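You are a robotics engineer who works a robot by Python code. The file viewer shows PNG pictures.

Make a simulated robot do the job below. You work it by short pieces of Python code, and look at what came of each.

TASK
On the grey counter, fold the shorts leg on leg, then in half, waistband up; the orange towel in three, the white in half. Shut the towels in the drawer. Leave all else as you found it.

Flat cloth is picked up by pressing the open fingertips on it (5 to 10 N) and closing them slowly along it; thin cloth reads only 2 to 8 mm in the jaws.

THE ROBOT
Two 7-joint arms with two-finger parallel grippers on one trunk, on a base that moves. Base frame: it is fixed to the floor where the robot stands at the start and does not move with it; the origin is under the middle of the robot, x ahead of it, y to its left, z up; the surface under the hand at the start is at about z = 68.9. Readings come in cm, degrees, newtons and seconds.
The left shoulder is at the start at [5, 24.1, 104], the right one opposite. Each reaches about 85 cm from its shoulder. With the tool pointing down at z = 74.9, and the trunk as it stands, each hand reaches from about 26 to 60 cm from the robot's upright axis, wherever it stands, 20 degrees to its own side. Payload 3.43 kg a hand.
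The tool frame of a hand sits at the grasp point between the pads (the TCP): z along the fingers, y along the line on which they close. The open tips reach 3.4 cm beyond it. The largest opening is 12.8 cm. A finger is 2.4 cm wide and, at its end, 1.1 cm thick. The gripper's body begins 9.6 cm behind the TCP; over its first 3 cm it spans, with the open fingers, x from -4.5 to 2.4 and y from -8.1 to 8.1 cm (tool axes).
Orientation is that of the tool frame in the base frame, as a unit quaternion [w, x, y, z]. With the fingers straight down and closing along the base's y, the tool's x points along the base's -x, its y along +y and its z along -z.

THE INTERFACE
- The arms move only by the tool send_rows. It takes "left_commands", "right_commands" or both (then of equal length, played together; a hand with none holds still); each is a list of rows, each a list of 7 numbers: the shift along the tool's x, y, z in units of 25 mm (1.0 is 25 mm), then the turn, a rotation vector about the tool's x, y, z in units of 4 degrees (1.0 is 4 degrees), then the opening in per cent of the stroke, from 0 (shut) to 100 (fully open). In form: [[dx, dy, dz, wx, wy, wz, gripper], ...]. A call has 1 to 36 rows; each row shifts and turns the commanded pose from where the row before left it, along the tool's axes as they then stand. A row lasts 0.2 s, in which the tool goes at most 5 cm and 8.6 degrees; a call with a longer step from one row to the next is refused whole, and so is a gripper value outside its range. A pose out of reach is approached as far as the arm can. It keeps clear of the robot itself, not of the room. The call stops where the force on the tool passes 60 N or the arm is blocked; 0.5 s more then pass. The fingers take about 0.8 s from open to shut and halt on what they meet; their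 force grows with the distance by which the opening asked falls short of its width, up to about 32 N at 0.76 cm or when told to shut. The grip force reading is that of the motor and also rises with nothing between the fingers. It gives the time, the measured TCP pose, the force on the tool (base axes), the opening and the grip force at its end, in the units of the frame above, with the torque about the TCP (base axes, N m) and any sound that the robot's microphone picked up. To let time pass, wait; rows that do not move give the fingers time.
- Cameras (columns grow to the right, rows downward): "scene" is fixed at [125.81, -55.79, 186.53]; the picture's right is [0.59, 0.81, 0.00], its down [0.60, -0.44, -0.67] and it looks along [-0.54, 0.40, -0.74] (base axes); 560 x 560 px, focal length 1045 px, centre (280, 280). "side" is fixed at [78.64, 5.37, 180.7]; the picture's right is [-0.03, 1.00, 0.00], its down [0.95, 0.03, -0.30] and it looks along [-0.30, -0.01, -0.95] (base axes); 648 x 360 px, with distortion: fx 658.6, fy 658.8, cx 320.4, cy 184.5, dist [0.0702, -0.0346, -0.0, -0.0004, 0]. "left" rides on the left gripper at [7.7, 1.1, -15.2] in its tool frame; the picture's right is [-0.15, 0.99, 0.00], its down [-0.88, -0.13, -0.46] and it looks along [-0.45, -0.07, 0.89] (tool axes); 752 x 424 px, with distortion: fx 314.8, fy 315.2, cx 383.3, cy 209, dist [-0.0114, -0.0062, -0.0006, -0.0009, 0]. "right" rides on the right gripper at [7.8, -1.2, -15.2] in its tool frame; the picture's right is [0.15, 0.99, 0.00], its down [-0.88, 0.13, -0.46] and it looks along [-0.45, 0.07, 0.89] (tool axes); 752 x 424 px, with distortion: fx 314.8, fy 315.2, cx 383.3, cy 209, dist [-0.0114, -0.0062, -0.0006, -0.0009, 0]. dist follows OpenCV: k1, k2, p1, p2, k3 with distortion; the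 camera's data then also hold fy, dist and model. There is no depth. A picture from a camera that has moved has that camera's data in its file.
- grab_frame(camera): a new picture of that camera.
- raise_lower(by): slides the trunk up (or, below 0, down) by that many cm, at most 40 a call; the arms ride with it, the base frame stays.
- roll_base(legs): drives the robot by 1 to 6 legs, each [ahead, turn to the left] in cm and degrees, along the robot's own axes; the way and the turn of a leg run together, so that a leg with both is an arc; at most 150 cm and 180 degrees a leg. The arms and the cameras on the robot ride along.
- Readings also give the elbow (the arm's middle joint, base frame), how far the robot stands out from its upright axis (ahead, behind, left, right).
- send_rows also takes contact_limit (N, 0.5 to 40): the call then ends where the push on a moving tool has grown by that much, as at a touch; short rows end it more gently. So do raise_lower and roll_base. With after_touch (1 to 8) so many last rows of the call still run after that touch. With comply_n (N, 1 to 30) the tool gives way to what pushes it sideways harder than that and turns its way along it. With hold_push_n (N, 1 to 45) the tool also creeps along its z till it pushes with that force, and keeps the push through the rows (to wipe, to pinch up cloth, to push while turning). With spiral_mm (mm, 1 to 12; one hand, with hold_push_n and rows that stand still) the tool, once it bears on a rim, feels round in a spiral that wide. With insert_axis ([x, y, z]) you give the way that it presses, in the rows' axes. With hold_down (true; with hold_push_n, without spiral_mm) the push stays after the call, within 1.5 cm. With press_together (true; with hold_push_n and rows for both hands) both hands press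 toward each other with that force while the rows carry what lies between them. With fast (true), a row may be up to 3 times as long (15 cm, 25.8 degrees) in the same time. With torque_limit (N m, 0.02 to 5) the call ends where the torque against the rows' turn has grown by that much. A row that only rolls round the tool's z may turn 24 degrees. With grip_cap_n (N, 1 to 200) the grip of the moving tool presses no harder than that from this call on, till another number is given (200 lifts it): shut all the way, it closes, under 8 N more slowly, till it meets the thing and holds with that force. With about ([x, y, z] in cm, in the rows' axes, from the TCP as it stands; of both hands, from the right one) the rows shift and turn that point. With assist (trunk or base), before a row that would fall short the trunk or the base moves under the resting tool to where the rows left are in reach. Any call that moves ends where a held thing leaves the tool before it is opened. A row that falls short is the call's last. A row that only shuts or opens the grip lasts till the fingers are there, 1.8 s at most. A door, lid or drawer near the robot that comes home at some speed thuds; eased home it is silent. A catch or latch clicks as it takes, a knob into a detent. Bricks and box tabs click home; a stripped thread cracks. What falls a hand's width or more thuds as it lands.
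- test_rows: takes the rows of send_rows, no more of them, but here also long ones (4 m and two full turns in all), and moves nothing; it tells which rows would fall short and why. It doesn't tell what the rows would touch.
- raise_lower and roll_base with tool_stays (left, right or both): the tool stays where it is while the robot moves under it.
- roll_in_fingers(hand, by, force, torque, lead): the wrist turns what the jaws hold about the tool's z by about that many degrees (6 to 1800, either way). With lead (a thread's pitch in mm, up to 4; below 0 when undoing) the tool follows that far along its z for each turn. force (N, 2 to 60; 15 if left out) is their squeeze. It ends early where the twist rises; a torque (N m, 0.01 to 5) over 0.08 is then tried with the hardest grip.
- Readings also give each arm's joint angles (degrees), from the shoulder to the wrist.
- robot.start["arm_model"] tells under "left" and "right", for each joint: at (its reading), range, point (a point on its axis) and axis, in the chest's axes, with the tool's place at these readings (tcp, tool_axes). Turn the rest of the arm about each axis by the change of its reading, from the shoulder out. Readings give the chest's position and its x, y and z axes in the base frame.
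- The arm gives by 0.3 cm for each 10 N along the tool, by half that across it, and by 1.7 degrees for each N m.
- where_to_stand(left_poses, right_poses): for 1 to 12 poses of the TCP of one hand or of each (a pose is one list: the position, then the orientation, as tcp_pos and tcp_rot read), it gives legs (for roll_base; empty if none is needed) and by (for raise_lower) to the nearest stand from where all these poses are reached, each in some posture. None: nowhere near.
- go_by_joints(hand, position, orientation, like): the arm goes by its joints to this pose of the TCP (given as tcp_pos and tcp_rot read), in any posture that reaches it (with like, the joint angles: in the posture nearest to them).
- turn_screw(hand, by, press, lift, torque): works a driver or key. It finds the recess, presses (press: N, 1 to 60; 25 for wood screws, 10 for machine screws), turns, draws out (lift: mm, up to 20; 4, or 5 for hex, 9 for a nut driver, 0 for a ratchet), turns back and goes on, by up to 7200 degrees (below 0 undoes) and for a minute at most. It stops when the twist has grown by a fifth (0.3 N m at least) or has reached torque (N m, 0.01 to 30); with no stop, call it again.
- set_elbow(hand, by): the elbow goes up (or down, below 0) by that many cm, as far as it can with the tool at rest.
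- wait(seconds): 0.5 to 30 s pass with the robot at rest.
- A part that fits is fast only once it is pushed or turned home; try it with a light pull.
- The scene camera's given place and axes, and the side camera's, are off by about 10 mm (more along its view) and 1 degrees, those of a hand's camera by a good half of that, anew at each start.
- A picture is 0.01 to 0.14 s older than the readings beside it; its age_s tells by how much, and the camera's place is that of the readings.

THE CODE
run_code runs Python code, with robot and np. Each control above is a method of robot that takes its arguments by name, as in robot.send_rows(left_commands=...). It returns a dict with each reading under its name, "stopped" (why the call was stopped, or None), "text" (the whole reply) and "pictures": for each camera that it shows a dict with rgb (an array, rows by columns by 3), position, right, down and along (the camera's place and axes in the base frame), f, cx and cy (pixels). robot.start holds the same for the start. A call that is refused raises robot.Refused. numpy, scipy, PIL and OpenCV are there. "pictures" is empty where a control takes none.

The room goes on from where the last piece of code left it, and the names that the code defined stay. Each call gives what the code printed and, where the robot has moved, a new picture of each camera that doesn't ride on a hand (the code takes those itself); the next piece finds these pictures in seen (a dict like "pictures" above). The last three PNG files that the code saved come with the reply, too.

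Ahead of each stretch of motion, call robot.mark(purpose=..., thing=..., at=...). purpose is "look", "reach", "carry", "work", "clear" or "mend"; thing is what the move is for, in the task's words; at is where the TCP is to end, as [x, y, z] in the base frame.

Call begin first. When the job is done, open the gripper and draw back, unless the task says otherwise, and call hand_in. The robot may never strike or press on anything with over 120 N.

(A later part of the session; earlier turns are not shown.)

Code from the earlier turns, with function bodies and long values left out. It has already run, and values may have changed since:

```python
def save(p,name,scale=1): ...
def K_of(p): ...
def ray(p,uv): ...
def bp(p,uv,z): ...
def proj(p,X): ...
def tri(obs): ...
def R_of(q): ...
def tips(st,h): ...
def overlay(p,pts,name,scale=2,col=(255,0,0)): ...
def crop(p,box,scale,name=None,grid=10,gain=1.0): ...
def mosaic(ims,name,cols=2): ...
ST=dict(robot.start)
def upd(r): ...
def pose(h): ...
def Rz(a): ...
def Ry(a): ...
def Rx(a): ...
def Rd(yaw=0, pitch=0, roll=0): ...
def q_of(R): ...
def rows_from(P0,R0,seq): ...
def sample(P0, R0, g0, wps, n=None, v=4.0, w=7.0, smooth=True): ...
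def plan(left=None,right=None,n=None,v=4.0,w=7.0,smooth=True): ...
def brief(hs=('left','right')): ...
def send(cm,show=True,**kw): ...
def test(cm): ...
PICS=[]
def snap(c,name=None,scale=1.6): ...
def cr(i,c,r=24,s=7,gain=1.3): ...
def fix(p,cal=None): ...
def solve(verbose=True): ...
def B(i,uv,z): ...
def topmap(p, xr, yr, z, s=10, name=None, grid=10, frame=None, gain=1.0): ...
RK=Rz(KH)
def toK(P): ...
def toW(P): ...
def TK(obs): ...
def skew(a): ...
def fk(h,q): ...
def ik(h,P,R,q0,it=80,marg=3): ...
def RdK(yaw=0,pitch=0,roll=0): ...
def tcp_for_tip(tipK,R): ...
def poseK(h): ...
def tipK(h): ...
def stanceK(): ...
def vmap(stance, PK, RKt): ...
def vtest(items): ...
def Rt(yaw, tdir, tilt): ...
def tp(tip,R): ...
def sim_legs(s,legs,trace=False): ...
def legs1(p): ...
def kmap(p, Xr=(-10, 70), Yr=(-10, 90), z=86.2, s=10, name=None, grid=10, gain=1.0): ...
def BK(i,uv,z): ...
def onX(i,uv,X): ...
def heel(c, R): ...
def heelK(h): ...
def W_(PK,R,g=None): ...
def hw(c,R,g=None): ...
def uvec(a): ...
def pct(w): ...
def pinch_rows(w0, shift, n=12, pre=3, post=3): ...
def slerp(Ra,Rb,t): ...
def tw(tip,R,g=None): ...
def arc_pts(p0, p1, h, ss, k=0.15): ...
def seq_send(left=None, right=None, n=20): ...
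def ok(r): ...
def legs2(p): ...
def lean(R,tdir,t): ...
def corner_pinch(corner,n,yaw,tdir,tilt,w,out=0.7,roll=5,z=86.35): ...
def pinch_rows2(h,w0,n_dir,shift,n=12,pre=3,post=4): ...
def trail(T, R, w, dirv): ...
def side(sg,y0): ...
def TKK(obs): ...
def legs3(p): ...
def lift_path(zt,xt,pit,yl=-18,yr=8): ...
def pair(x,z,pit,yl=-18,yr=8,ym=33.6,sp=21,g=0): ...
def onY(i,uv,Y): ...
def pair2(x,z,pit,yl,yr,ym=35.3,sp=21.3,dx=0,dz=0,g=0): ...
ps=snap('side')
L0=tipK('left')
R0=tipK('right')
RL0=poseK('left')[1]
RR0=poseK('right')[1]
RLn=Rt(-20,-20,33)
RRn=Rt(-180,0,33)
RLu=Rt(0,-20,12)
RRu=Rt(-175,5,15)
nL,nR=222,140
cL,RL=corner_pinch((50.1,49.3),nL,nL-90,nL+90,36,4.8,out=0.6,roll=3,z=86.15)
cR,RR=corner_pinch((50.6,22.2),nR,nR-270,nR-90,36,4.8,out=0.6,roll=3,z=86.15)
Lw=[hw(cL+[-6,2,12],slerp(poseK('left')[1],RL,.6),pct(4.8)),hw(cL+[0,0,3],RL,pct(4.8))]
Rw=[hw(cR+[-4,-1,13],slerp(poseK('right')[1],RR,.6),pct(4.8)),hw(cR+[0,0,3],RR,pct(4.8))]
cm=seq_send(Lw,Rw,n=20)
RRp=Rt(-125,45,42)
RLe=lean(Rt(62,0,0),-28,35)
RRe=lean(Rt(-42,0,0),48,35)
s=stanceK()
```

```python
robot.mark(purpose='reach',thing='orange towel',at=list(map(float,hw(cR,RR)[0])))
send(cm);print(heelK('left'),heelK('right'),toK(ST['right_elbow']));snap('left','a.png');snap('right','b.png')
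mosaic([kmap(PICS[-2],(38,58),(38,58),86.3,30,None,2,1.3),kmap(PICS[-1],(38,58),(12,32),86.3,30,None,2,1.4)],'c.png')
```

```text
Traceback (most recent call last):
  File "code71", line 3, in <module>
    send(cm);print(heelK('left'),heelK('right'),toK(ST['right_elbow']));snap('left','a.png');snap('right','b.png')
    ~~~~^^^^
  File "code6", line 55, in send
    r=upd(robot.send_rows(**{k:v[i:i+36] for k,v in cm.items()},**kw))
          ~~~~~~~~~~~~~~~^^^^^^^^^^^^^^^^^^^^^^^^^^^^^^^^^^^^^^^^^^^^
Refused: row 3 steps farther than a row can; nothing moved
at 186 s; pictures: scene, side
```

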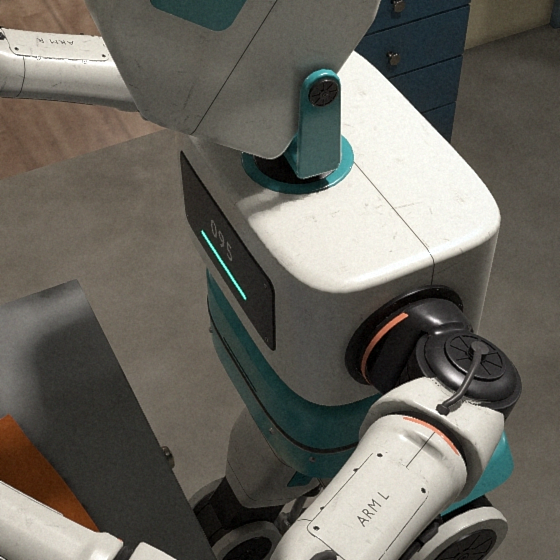

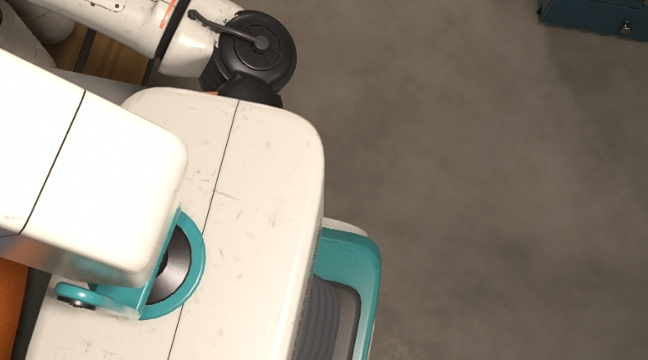

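```python
def fits(cm): return all(np.linalg.norm(r[:3])<=1.97 and np.linalg.norm(r[3:6])<=2.12 for v in cm.values() for r in v)
def seq(left=None,right=None,n=10):
    while True:
        cm=seq_send(left,right,n)
        if fits(cm): return cm
        n+=1
def elbows(): return toK(ST['left_elbow']),toK(ST['right_elbow'])
Lw=[hw(cL+[-6,2,12],slerp(poseK('left')[1],RL,.53),pct(4.8)),hw(cL+[0,0,3],RL,pct(4.8))]
cm=seq(Lw,Rw,16)
if ok(test(cm)):
    send(cm);print(heelK('left'),heelK('right'),elbows());snap('left','a.png');snap('right','b.png')
    mosaic([kmap(PICS[-2],(38,58),(38,58),86.3,30,None,2,1.3),kmap(PICS[-1],(38,58),(12,32),86.3,30,None,2,1.4)],'c.png')
```

```text
19 rows: every row is in reach
left P [ 73.27 -76.91  92.54] z [-0.52 -0.27 -0.81] y [-0.51  0.86  0.05] F [-0.3, 0.3, -0.3] w 4.87 gf 0.1 elb [98.0, -43.3, 112.8] J [83.7, 24.8, -84.0, 42.8, -73.3, 59.5, -36.7]
right P [ 47.04 -72.56  92.55] z [ 0.41 -0.42 -0.81] y [-0.77 -0.63 -0.05] F [-2.0, -1.4, 0.5] w 4.82 gf 0.0 elb [32.9, -32.8, 112.3] J [82.8, 15.8, -80.4, 39.0, -79.4, 59.2, -31.8]
t 190.1 base [69.3, -3.87, -100.5] chest [69.33, -3.68, 115.81] stopped None
[48.73 48.02 89.12] [49.22 23.28 89.13] (array([ 10.57,  67.08, 112.8 ]), array([ 12.19,   1.16, 112.3 ]))
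pic 73 left
pic 74 right
at 190 s; pictures: scene, side, a.png, b.png, c.png
```

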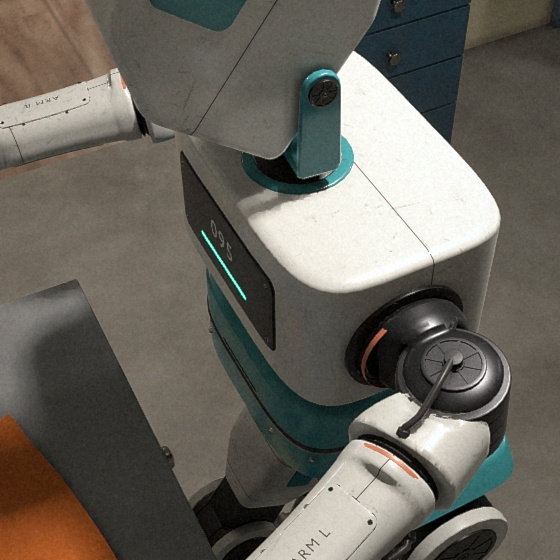

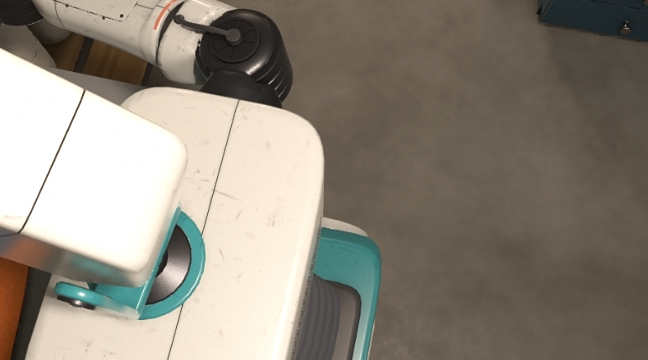

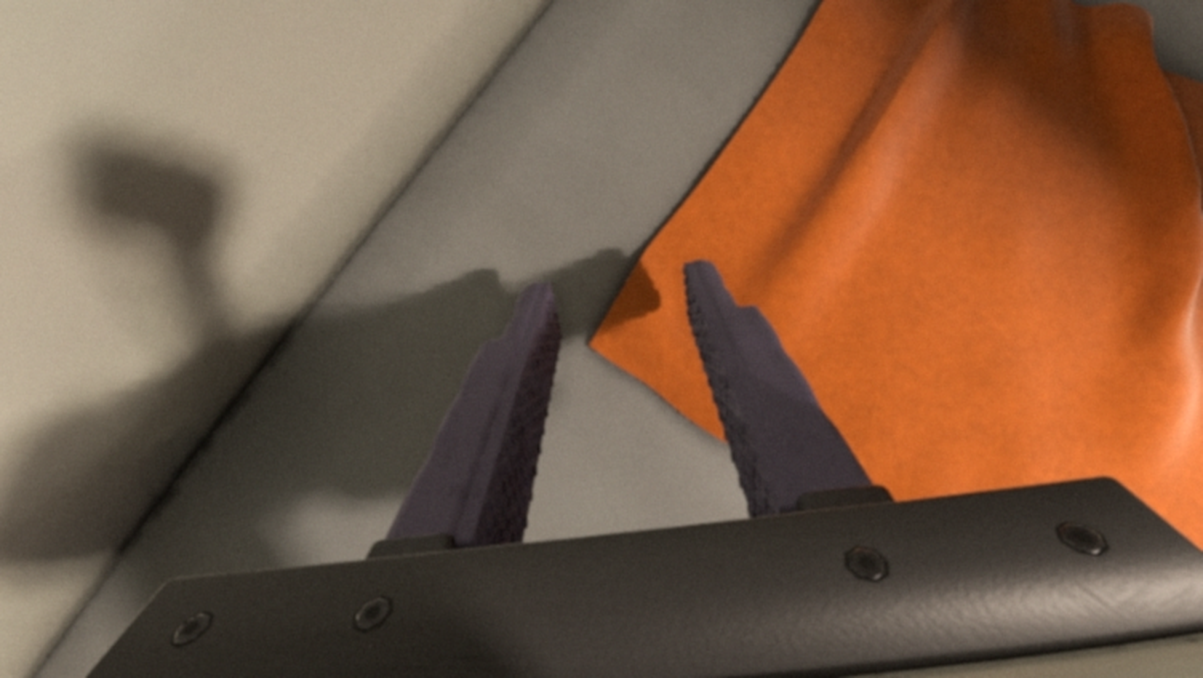

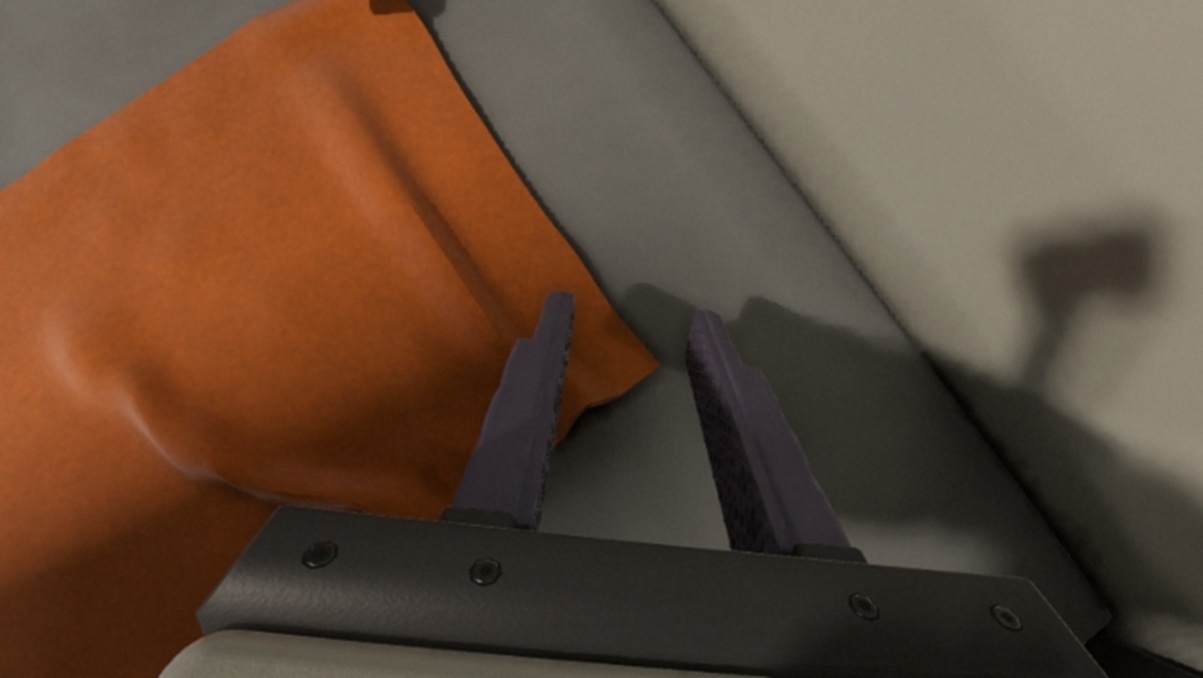

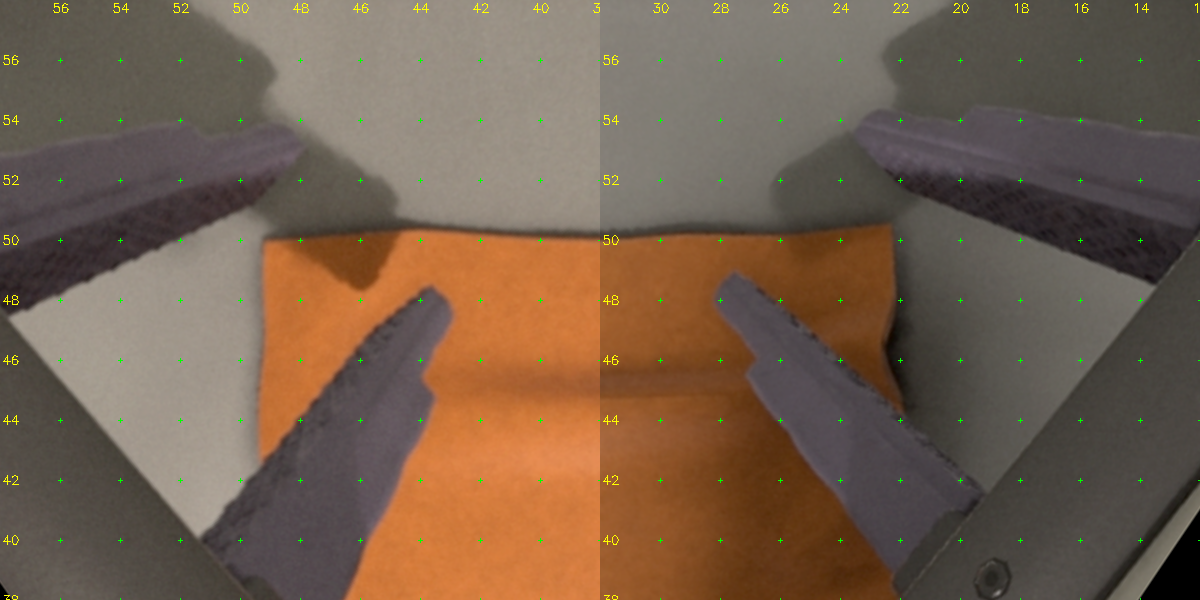

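```python
RL=lean(RL,nL,2.5);RR=lean(RR,nR,2.5)
r=send(plan(left=[hw(cL+[0,0,0.05],RL)],right=[hw(cR+[0,0,0.05],RR)],n=7),contact_limit=7);print(heelK('left'),heelK('right'))
r=send({'left_commands':pinch_rows2('left',4.8,nL,1.8,n=9,pre=2,post=5),'right_commands':pinch_rows2('right',4.8,nR,1.8,n=9,pre=2,post=5)},hold_push_n=6);print(heelK('left'),heelK('right'))
snap('left','a.png');snap('right','b.png');
```

```text
left P [ 73.35 -77.    89.72] z [-0.54 -0.24 -0.8 ] y [-0.52  0.85  0.1 ] F [-1.6, 1.3, 3.1] w 4.87 gf 0.0 elb [96.7, -43.3, 111.3] J [80.7, 22.1, -82.4, 36.4, -71.1, 59.8, -41.1]
right P [ 46.96 -72.66  89.72] z [ 0.43 -0.41 -0.81] y [-0.77 -0.63 -0.09] F [-2.0, -2.1, 3.2] w 4.82 gf 0.3 elb [34.4, -33.2, 110.99] J [80.2, 12.8, -78.9, 32.0, -77.4, 59.2, -37.0]
t 192.0 base [69.29, -3.87, -100.5] chest [69.32, -3.65, 115.82] stopped None
[48.7  48.01 86.31] [49.25 23.3  86.3 ]
left P [ 72.27 -75.78  89.65] z [-0.55 -0.25 -0.8 ] y [-0.52  0.85  0.09] F [0.3, -1.8, 7.5] w 0.58 gf 3.3 elb [98.2, -43.0, 111.1] J [80.3, 25.1, -83.7, 44.8, -73.0, 56.4, -35.3]
right P [ 48.55 -71.77  89.69] z [ 0.43 -0.41 -0.8 ] y [-0.77 -0.63 -0.09] F [-2.4, 0.2, 7.8] w 0.29 gf 31.8 elb [33.1, -32.6, 110.7] J [79.6, 15.5, -80.5, 40.3, -79.3, 56.8, -30.8]
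t 195.8 base [69.3, -3.87, -100.5] chest [69.35, -3.56, 115.82] stopped None
[47.74 46.72 86.25] [48.1  24.71 86.28]
pic 75 left
pic 76 right
at 196 s; pictures: scene, side, a.png, b.png
```

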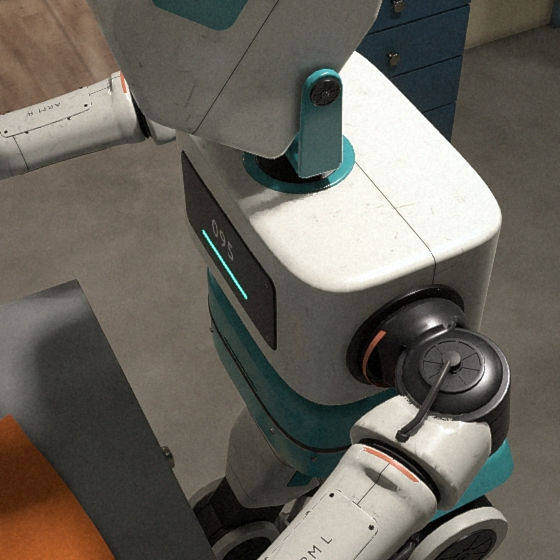

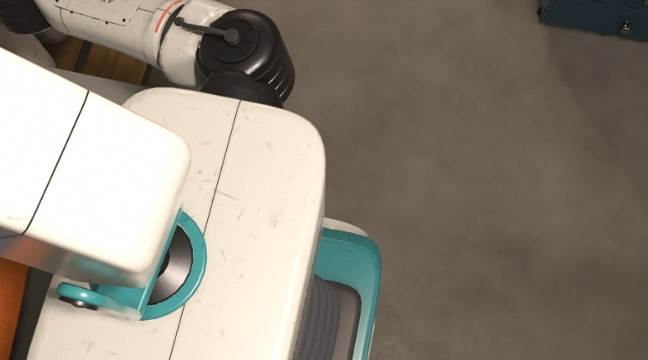

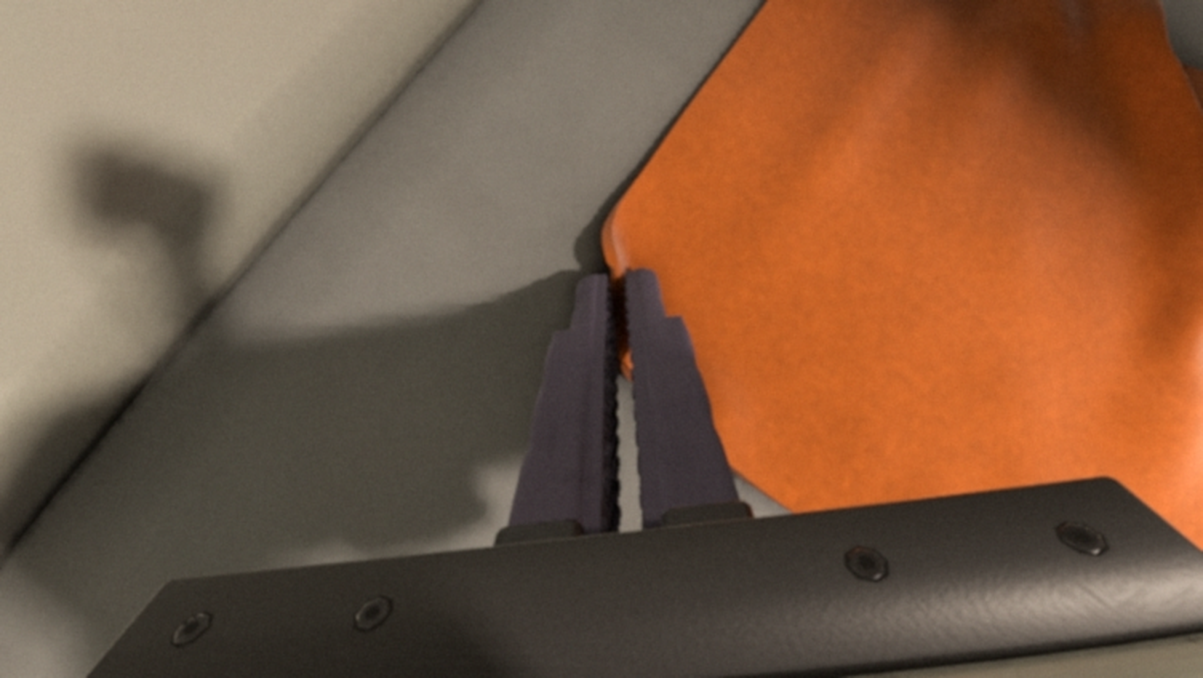

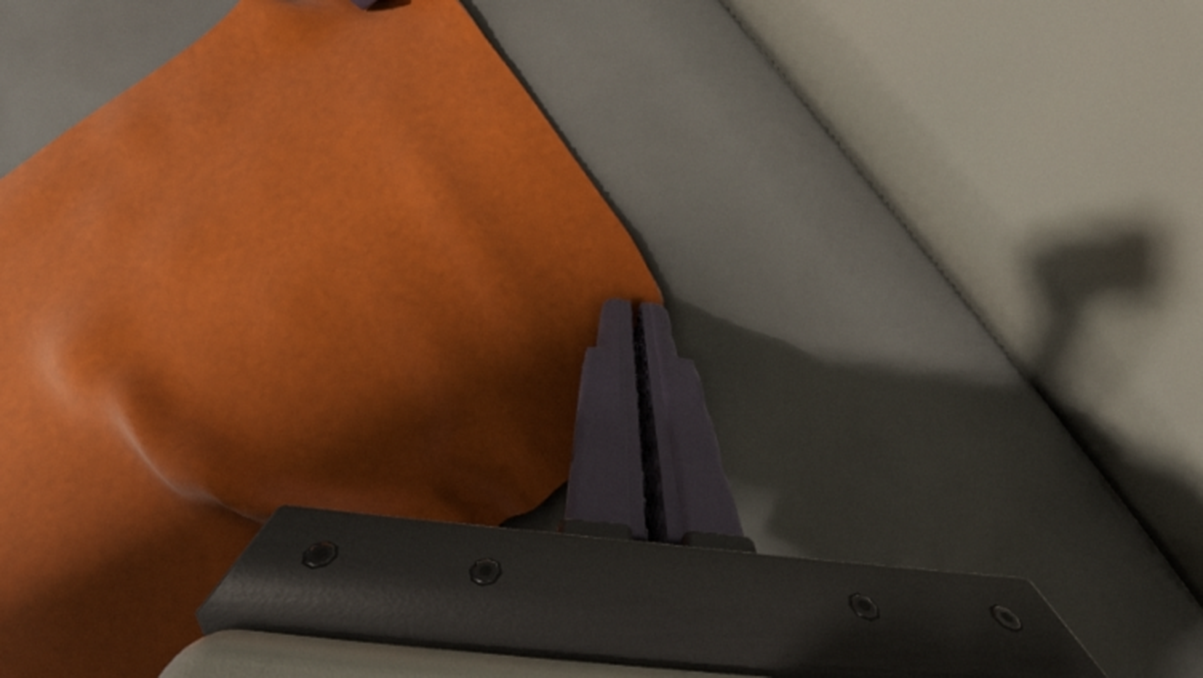

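```python
L0=tipK('left');R0=tipK('right');RL0=poseK('left')[1];RR0=poseK('right')[1];print(L0,R0)
RRp=Rt(-128,42,43)
cm=seq([tw(L0+[.2,.8,1.3],RL0,0),tw(L0+[.6,2.3,2.2],RL0,0)],[tw(R0+[2,.8,1.5],slerp(RR0,RRp,.5),0),tw(R0+[5,2.2,2.4],RRp,0)],8)
robot.mark(purpose='work',thing='orange towel',at=list(map(float,toW([31,23,91]))))
if ok(test(cm)):
    send(cm);print(tipK('left'),tipK('right'),elbows());snap('left','a.png');snap('right','b.png');snap('scene')
    mosaic([kmap(PICS[-3],(5,58),(12,56),86.3,13,None,5,1.3),kmap(PICS[-2],(5,58),(12,56),86.3,13,None,5,1.4),kmap(PICS[-1],(0,22),(12,56),86.3,13,None,5,1.4)],'c.png')
```

```text
[48.41 46.07 86.93] [48.74 25.38 86.96]
8 rows: every row is in reach
left P [ 74.21 -76.69  91.32] z [-0.54 -0.25 -0.8 ] y [-0.52  0.85  0.09] F [-1.2, 0.0, -0.2] w 0.58 gf 3.5 elb [98.3, -43.1, 111.99] J [81.9, 25.3, -82.5, 41.3, -71.7, 60.2, -38.4]
right P [ 50.05 -76.51  91.38] z [ 0.36 -0.57 -0.74] y [-0.77 -0.63  0.11] F [-1.5, -0.6, 0.2] w 0.26 gf 32.2 elb [35.6, -33.6, 111.0] J [80.5, 10.6, -81.5, 36.4, -84.8, 46.1, -33.5]
t 197.9 base [69.3, -3.87, -100.5] chest [69.32, -3.69, 115.81] stopped None
[48.92 48.16 88.59] [53.7  27.61 88.88] (array([ 10.32,  67.34, 111.99]), array([ 12.49,   3.96, 111.  ]))
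pic 77 left
pic 78 right
pic 79 scene
at 198 s; pictures: scene, side, a.png, b.png, c.png
```

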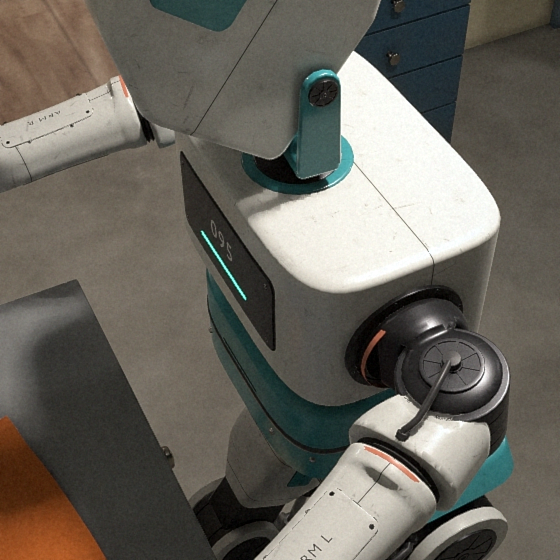

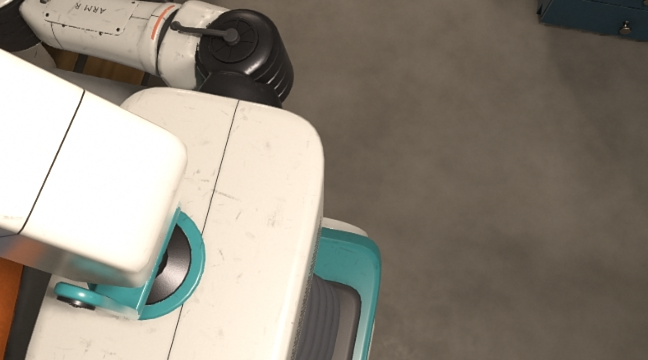

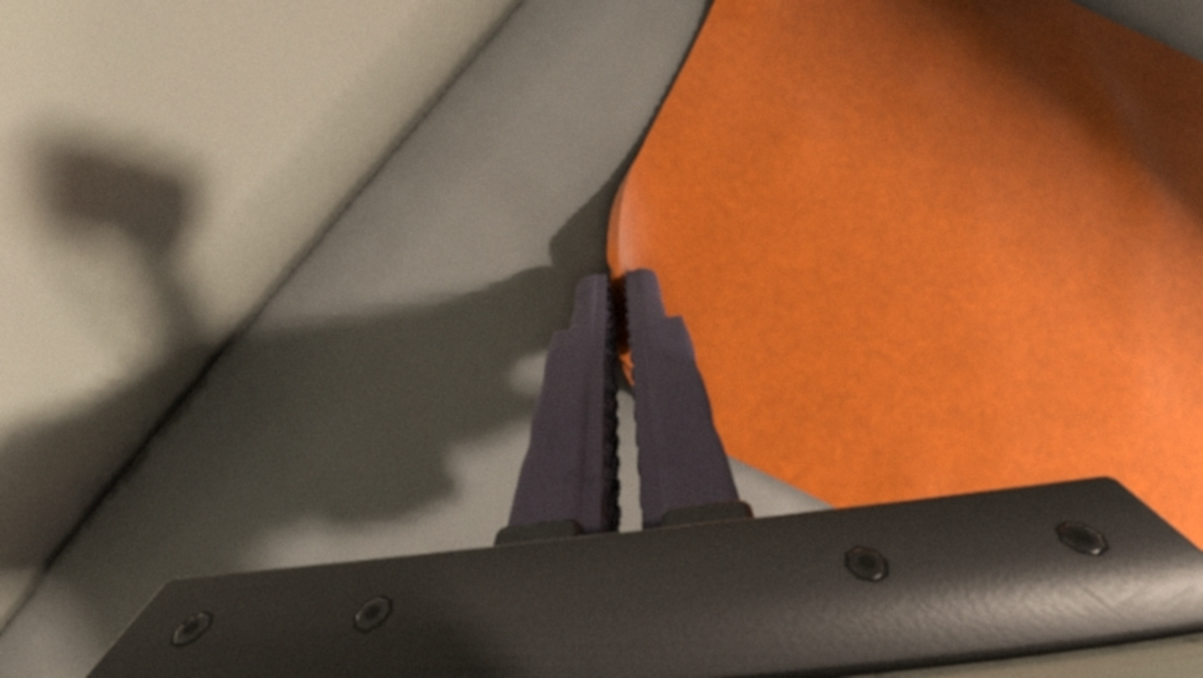

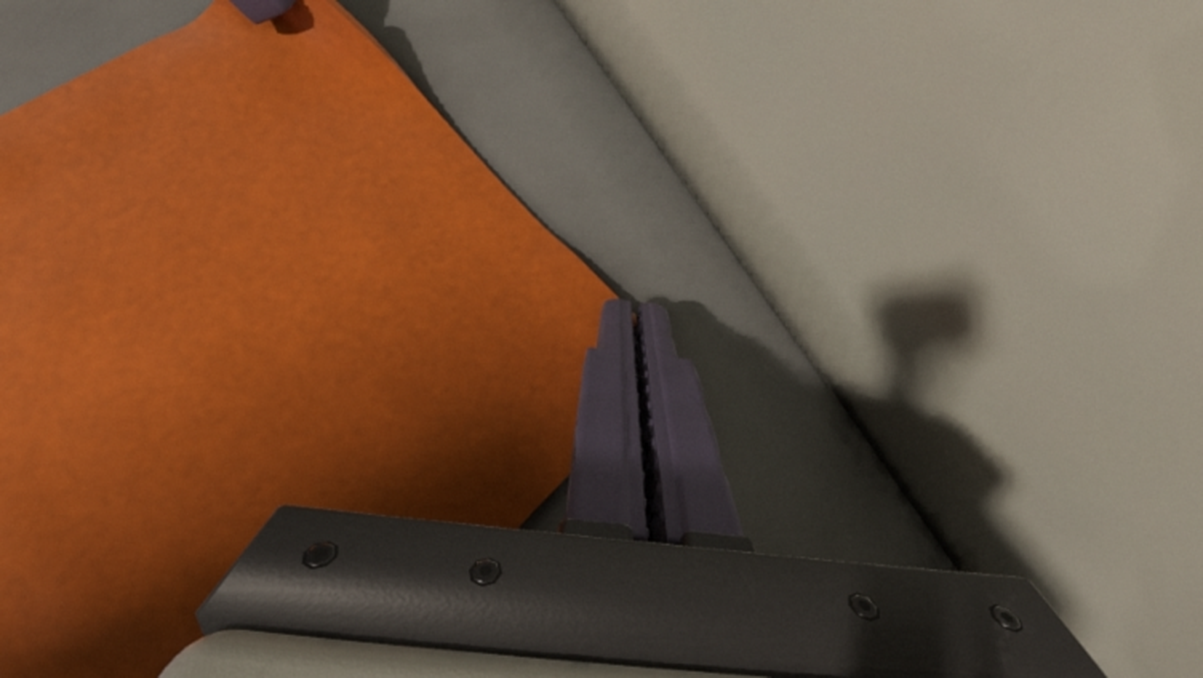

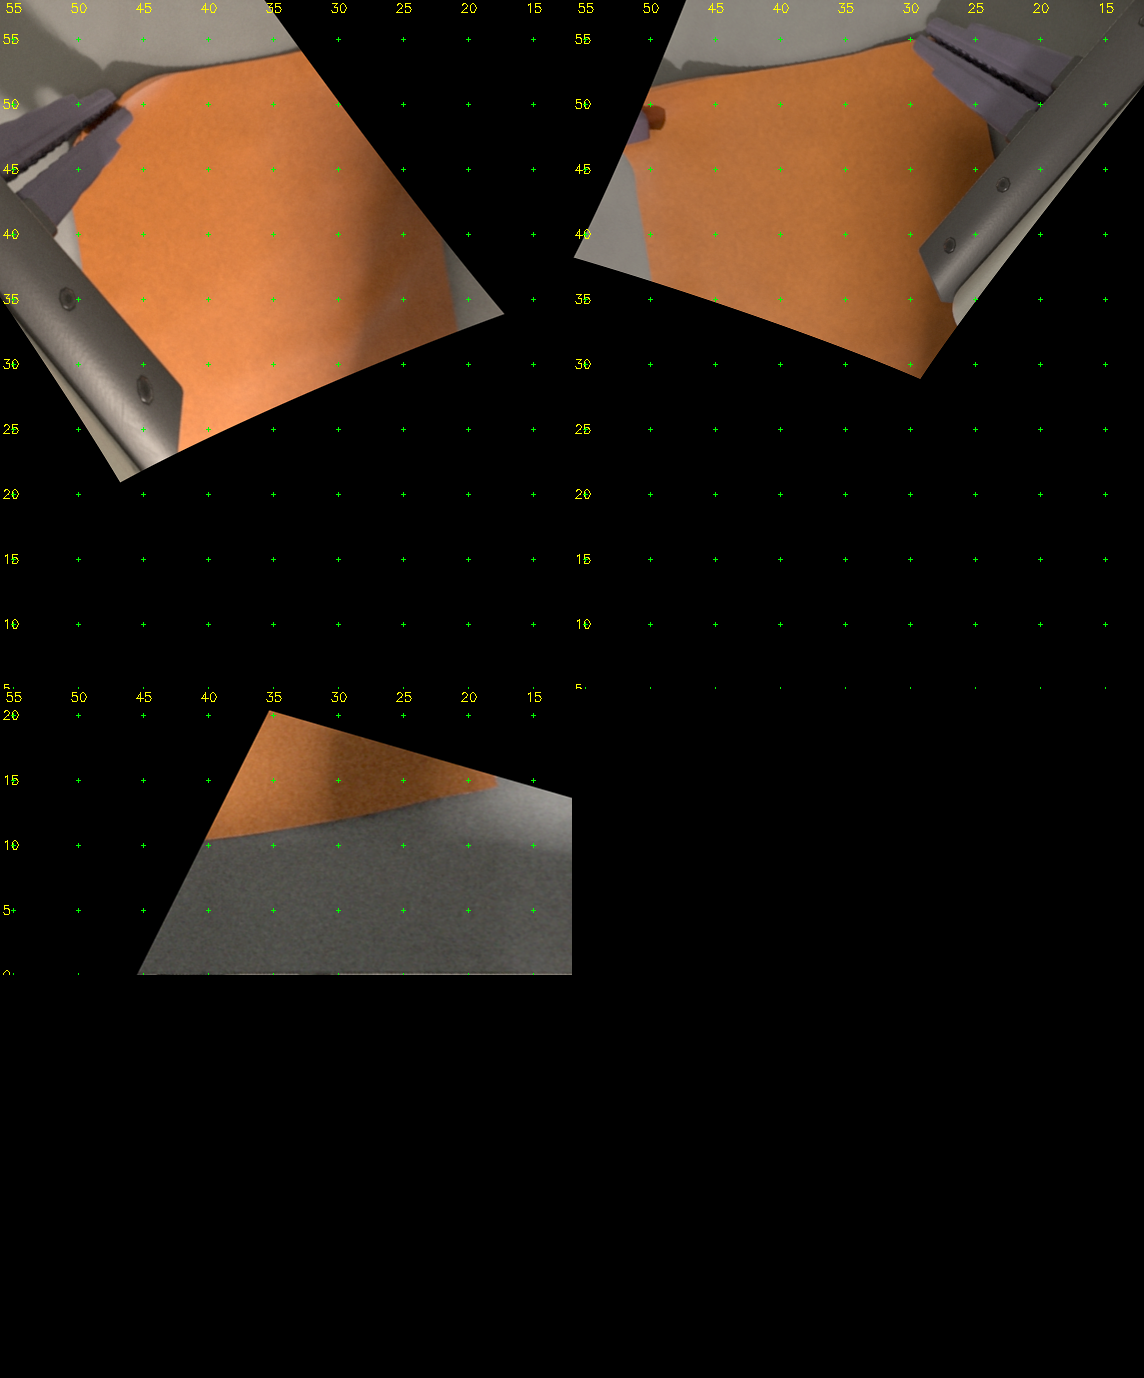

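```python
TO=np.array([14.5,17.8,0]);TA=10.0
def T_(s,t,z): return TO+s*uvec(TA)+t*uvec(TA+90)+[0,0,z]
def toT(P): d=np.array(P)-TO;return np.array([d@uvec(TA),d@uvec(TA+90),P[2]])
print(toT(tipK('left')),toT(tipK('right')))
RL0=poseK('left')[1];RR0=poseK('right')[1]
RLe=lean(Rt(62,0,0),-25,35);RRe=lean(Rt(-42,0,0),45,35)
prof=[(37,92.3),(33,95.6),(28.2,97.2),(23.8,95.3),(20,92),(17.2,88.1)]
Lw=[tw(T_(s,24.2,z),slerp(RL0,RLe,(k+1)/6),0) for k,(s,z) in enumerate(prof)]
Rw=[tw(T_(s+0.7*(1-k/2.5),2.8,z),slerp(RR0,RRe,(k+1)/6),0) for k,(s,z) in enumerate(prof)]
cm=seq(Lw,Rw,20)
if ok(test(cm)):
    send(cm);print(toT(tipK('left')),toT(tipK('right')),elbows());snap('left','a.png');snap('right','b.png');snap('scene')
    mosaic([kmap(PICS[-3],(5,50),(12,56),86.7,14,None,5,1.3),kmap(PICS[-2],(5,50),(12,56),86.7,14,None,5,1.4)],'c.png')
```

```text
[39.17 23.92 88.59] [40.31  2.85 88.88]
20 rows: every row is in reach
left P [ 74.07 -53.98  90.98] z [-0.34 -0.46 -0.82] y [ 0.52  0.64 -0.57] F [-0.9, -0.3, -0.1] w 0.55 gf 2.6 elb [111.2, -37.5, 115.3] J [90.1, 51.6, -101.1, 123.8, -125.2, 58.8, -35.2]
right P [ 50.54 -53.06  90.79] z [ 0.32 -0.48 -0.82] y [ 0.51 -0.65  0.57] F [-0.8, 0.2, 1.0] w 0.24 gf 32.1 elb [19.9, -23.0, 114.0] J [86.4, 46.3, -96.0, 110.8, -110.8, 50.8, -66.3]
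t 202.4 base [69.3, -3.87, -100.5] chest [69.33, -3.69, 115.68] stopped None
[17.18 24.25 88.19] [16.53  2.94 88.  ] (array([  2.45,  78.99, 115.3 ]), array([  4.95, -13.42, 114.  ]))
pic 80 left
pic 81 right
pic 82 scene
at 202 s; pictures: scene, side, a.png, b.png, c.png
```

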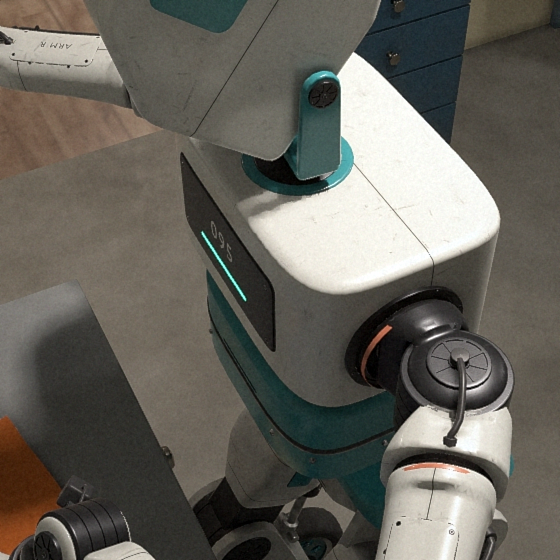

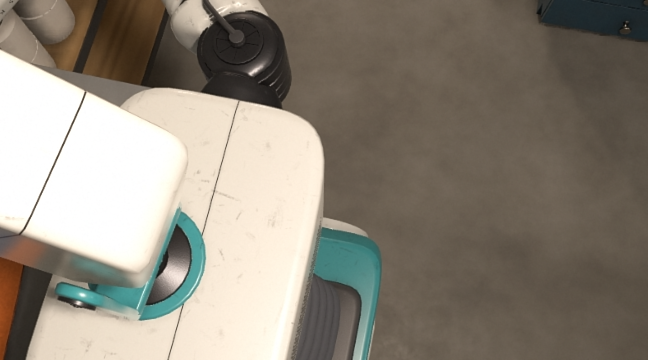

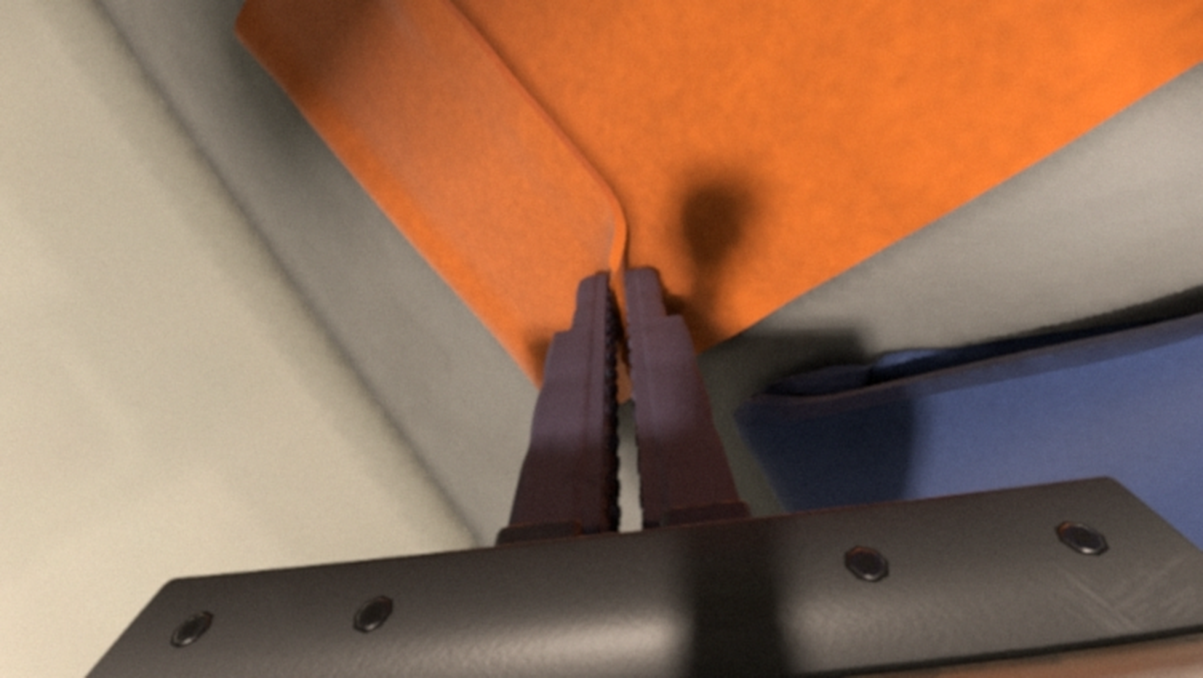

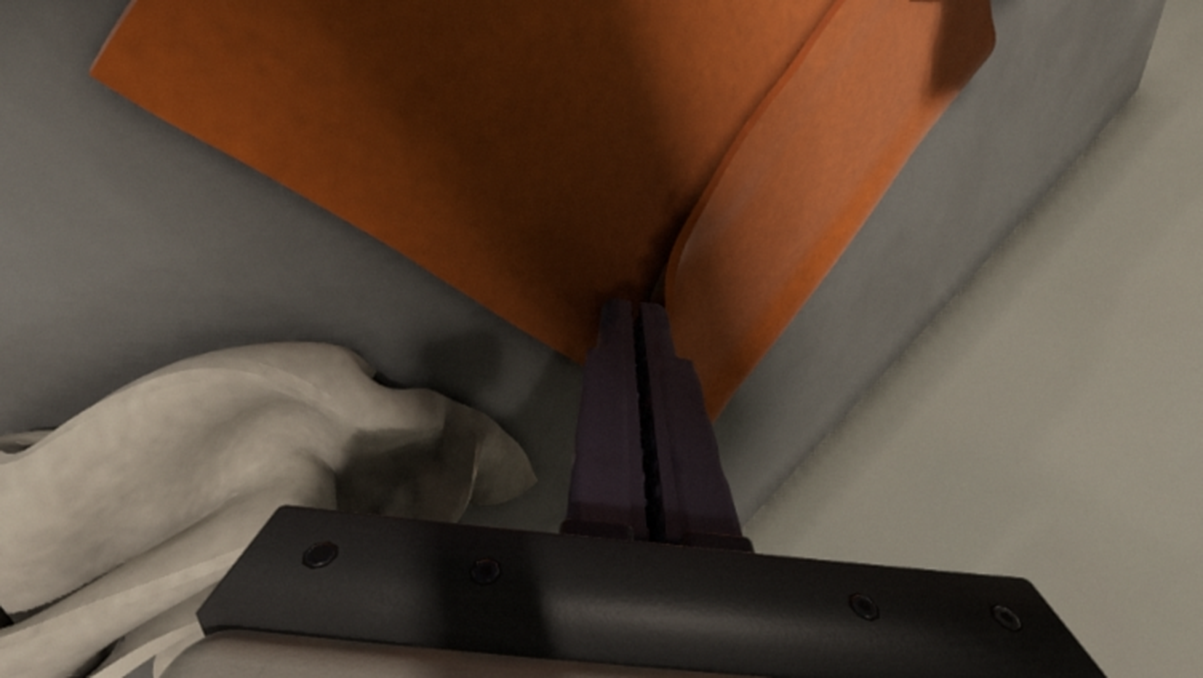

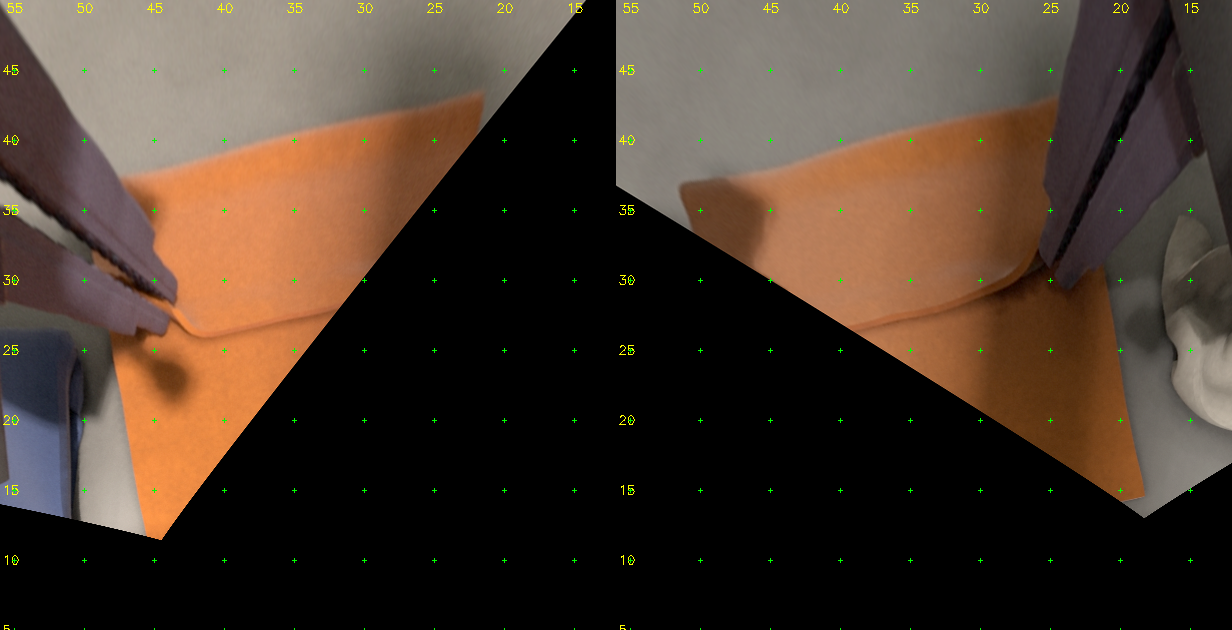

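```python
L0=tipK('left');R0=tipK('right')
def release(P0,Rbase,ldir,ndir,z,ln=(35,20,10,5,0),far=3.6,w=2.6):
    # P0: tip centre; ndir: heading into the flap; the finger on that side strokes outward
    n=uvec(ndir);W=[]
    for d,zz,l,ww in ((0.5,z+.75,ln[1],1.6),(1.4,z+.3,ln[2],w),(far*.75,z,ln[3],w),(far+.4,z+.5,ln[4],w),(far+.6,z+4,ln[4],w+.8)):
        W.append(trail(np.array([P0[0],P0[1],0])-n*d+[0,0,zz],lean(Rbase,ldir,l),ww,n))
    return W
nL,nR=-30,50
cL,RL=corner_pinch((9.6,45.4),nL,60,0,0,4.8,out=0.6,roll=5.5,z=86.15)
cR,RR=corner_pinch((14.5,18.1),nR,-40,0,0,4.8,out=0.6,roll=5.5,z=86.15)
Lw=release(L0+[-.6,0,0],Rt(62,0,0),-25,-25,87.1)+[hw(cL+[5,0,7],RL,pct(4.8)),hw(cL+[0,0,3.5],RL,pct(4.8))]
Rw=release(R0+[-.3,0,0],Rt(-42,0,0),45,45,87.1,far=3.0)+[hw(cR+[5,1,7.5],RR,pct(4.8)),hw(cR+[0,0,3.5],RR,pct(4.8))]
cm=seq(Lw,Rw,26)
robot.mark(purpose='reach',thing='orange towel',at=list(map(float,hw(cR,RR)[0])))
if ok(test(cm)):
    send(cm);snap('left','a.png');snap('right','b.png')
    mosaic([kmap(PICS[-2],(3,50),(12,56),86.3,15,None,5,1.3),kmap(PICS[-1],(3,50),(12,56),86.3,15,None,5,1.4)],'c.png')
```

```text
26 rows: every row is in reach
left P [ 75.91 -39.45  93.05] z [-0.06 -0.08 -1.  ] y [ 0.65  0.75 -0.1 ] F [-0.4, -1.1, -0.2] w 4.85 gf 0.0 elb [107.1, -39.9, 119.7] J [100.2, 42.5, -98.8, 131.1, -90.5, 81.1, -32.0]
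right P [ 50.02 -39.35  93.  ] z [ 0.06 -0.07 -1.  ] y [ 0.63 -0.77  0.1 ] F [-0.5, -1.5, 1.4] w 4.82 gf 0.0 elb [21.5, -24.7, 118.9] J [98.1, 41.9, -97.6, 121.0, -88.5, 80.1, -60.6]
t 208.0 base [69.3, -3.87, -100.5] chest [69.32, -3.68, 115.74] stopped None
pic 83 left
pic 84 right
at 208 s; pictures: scene, side, a.png, b.png, c.png
```

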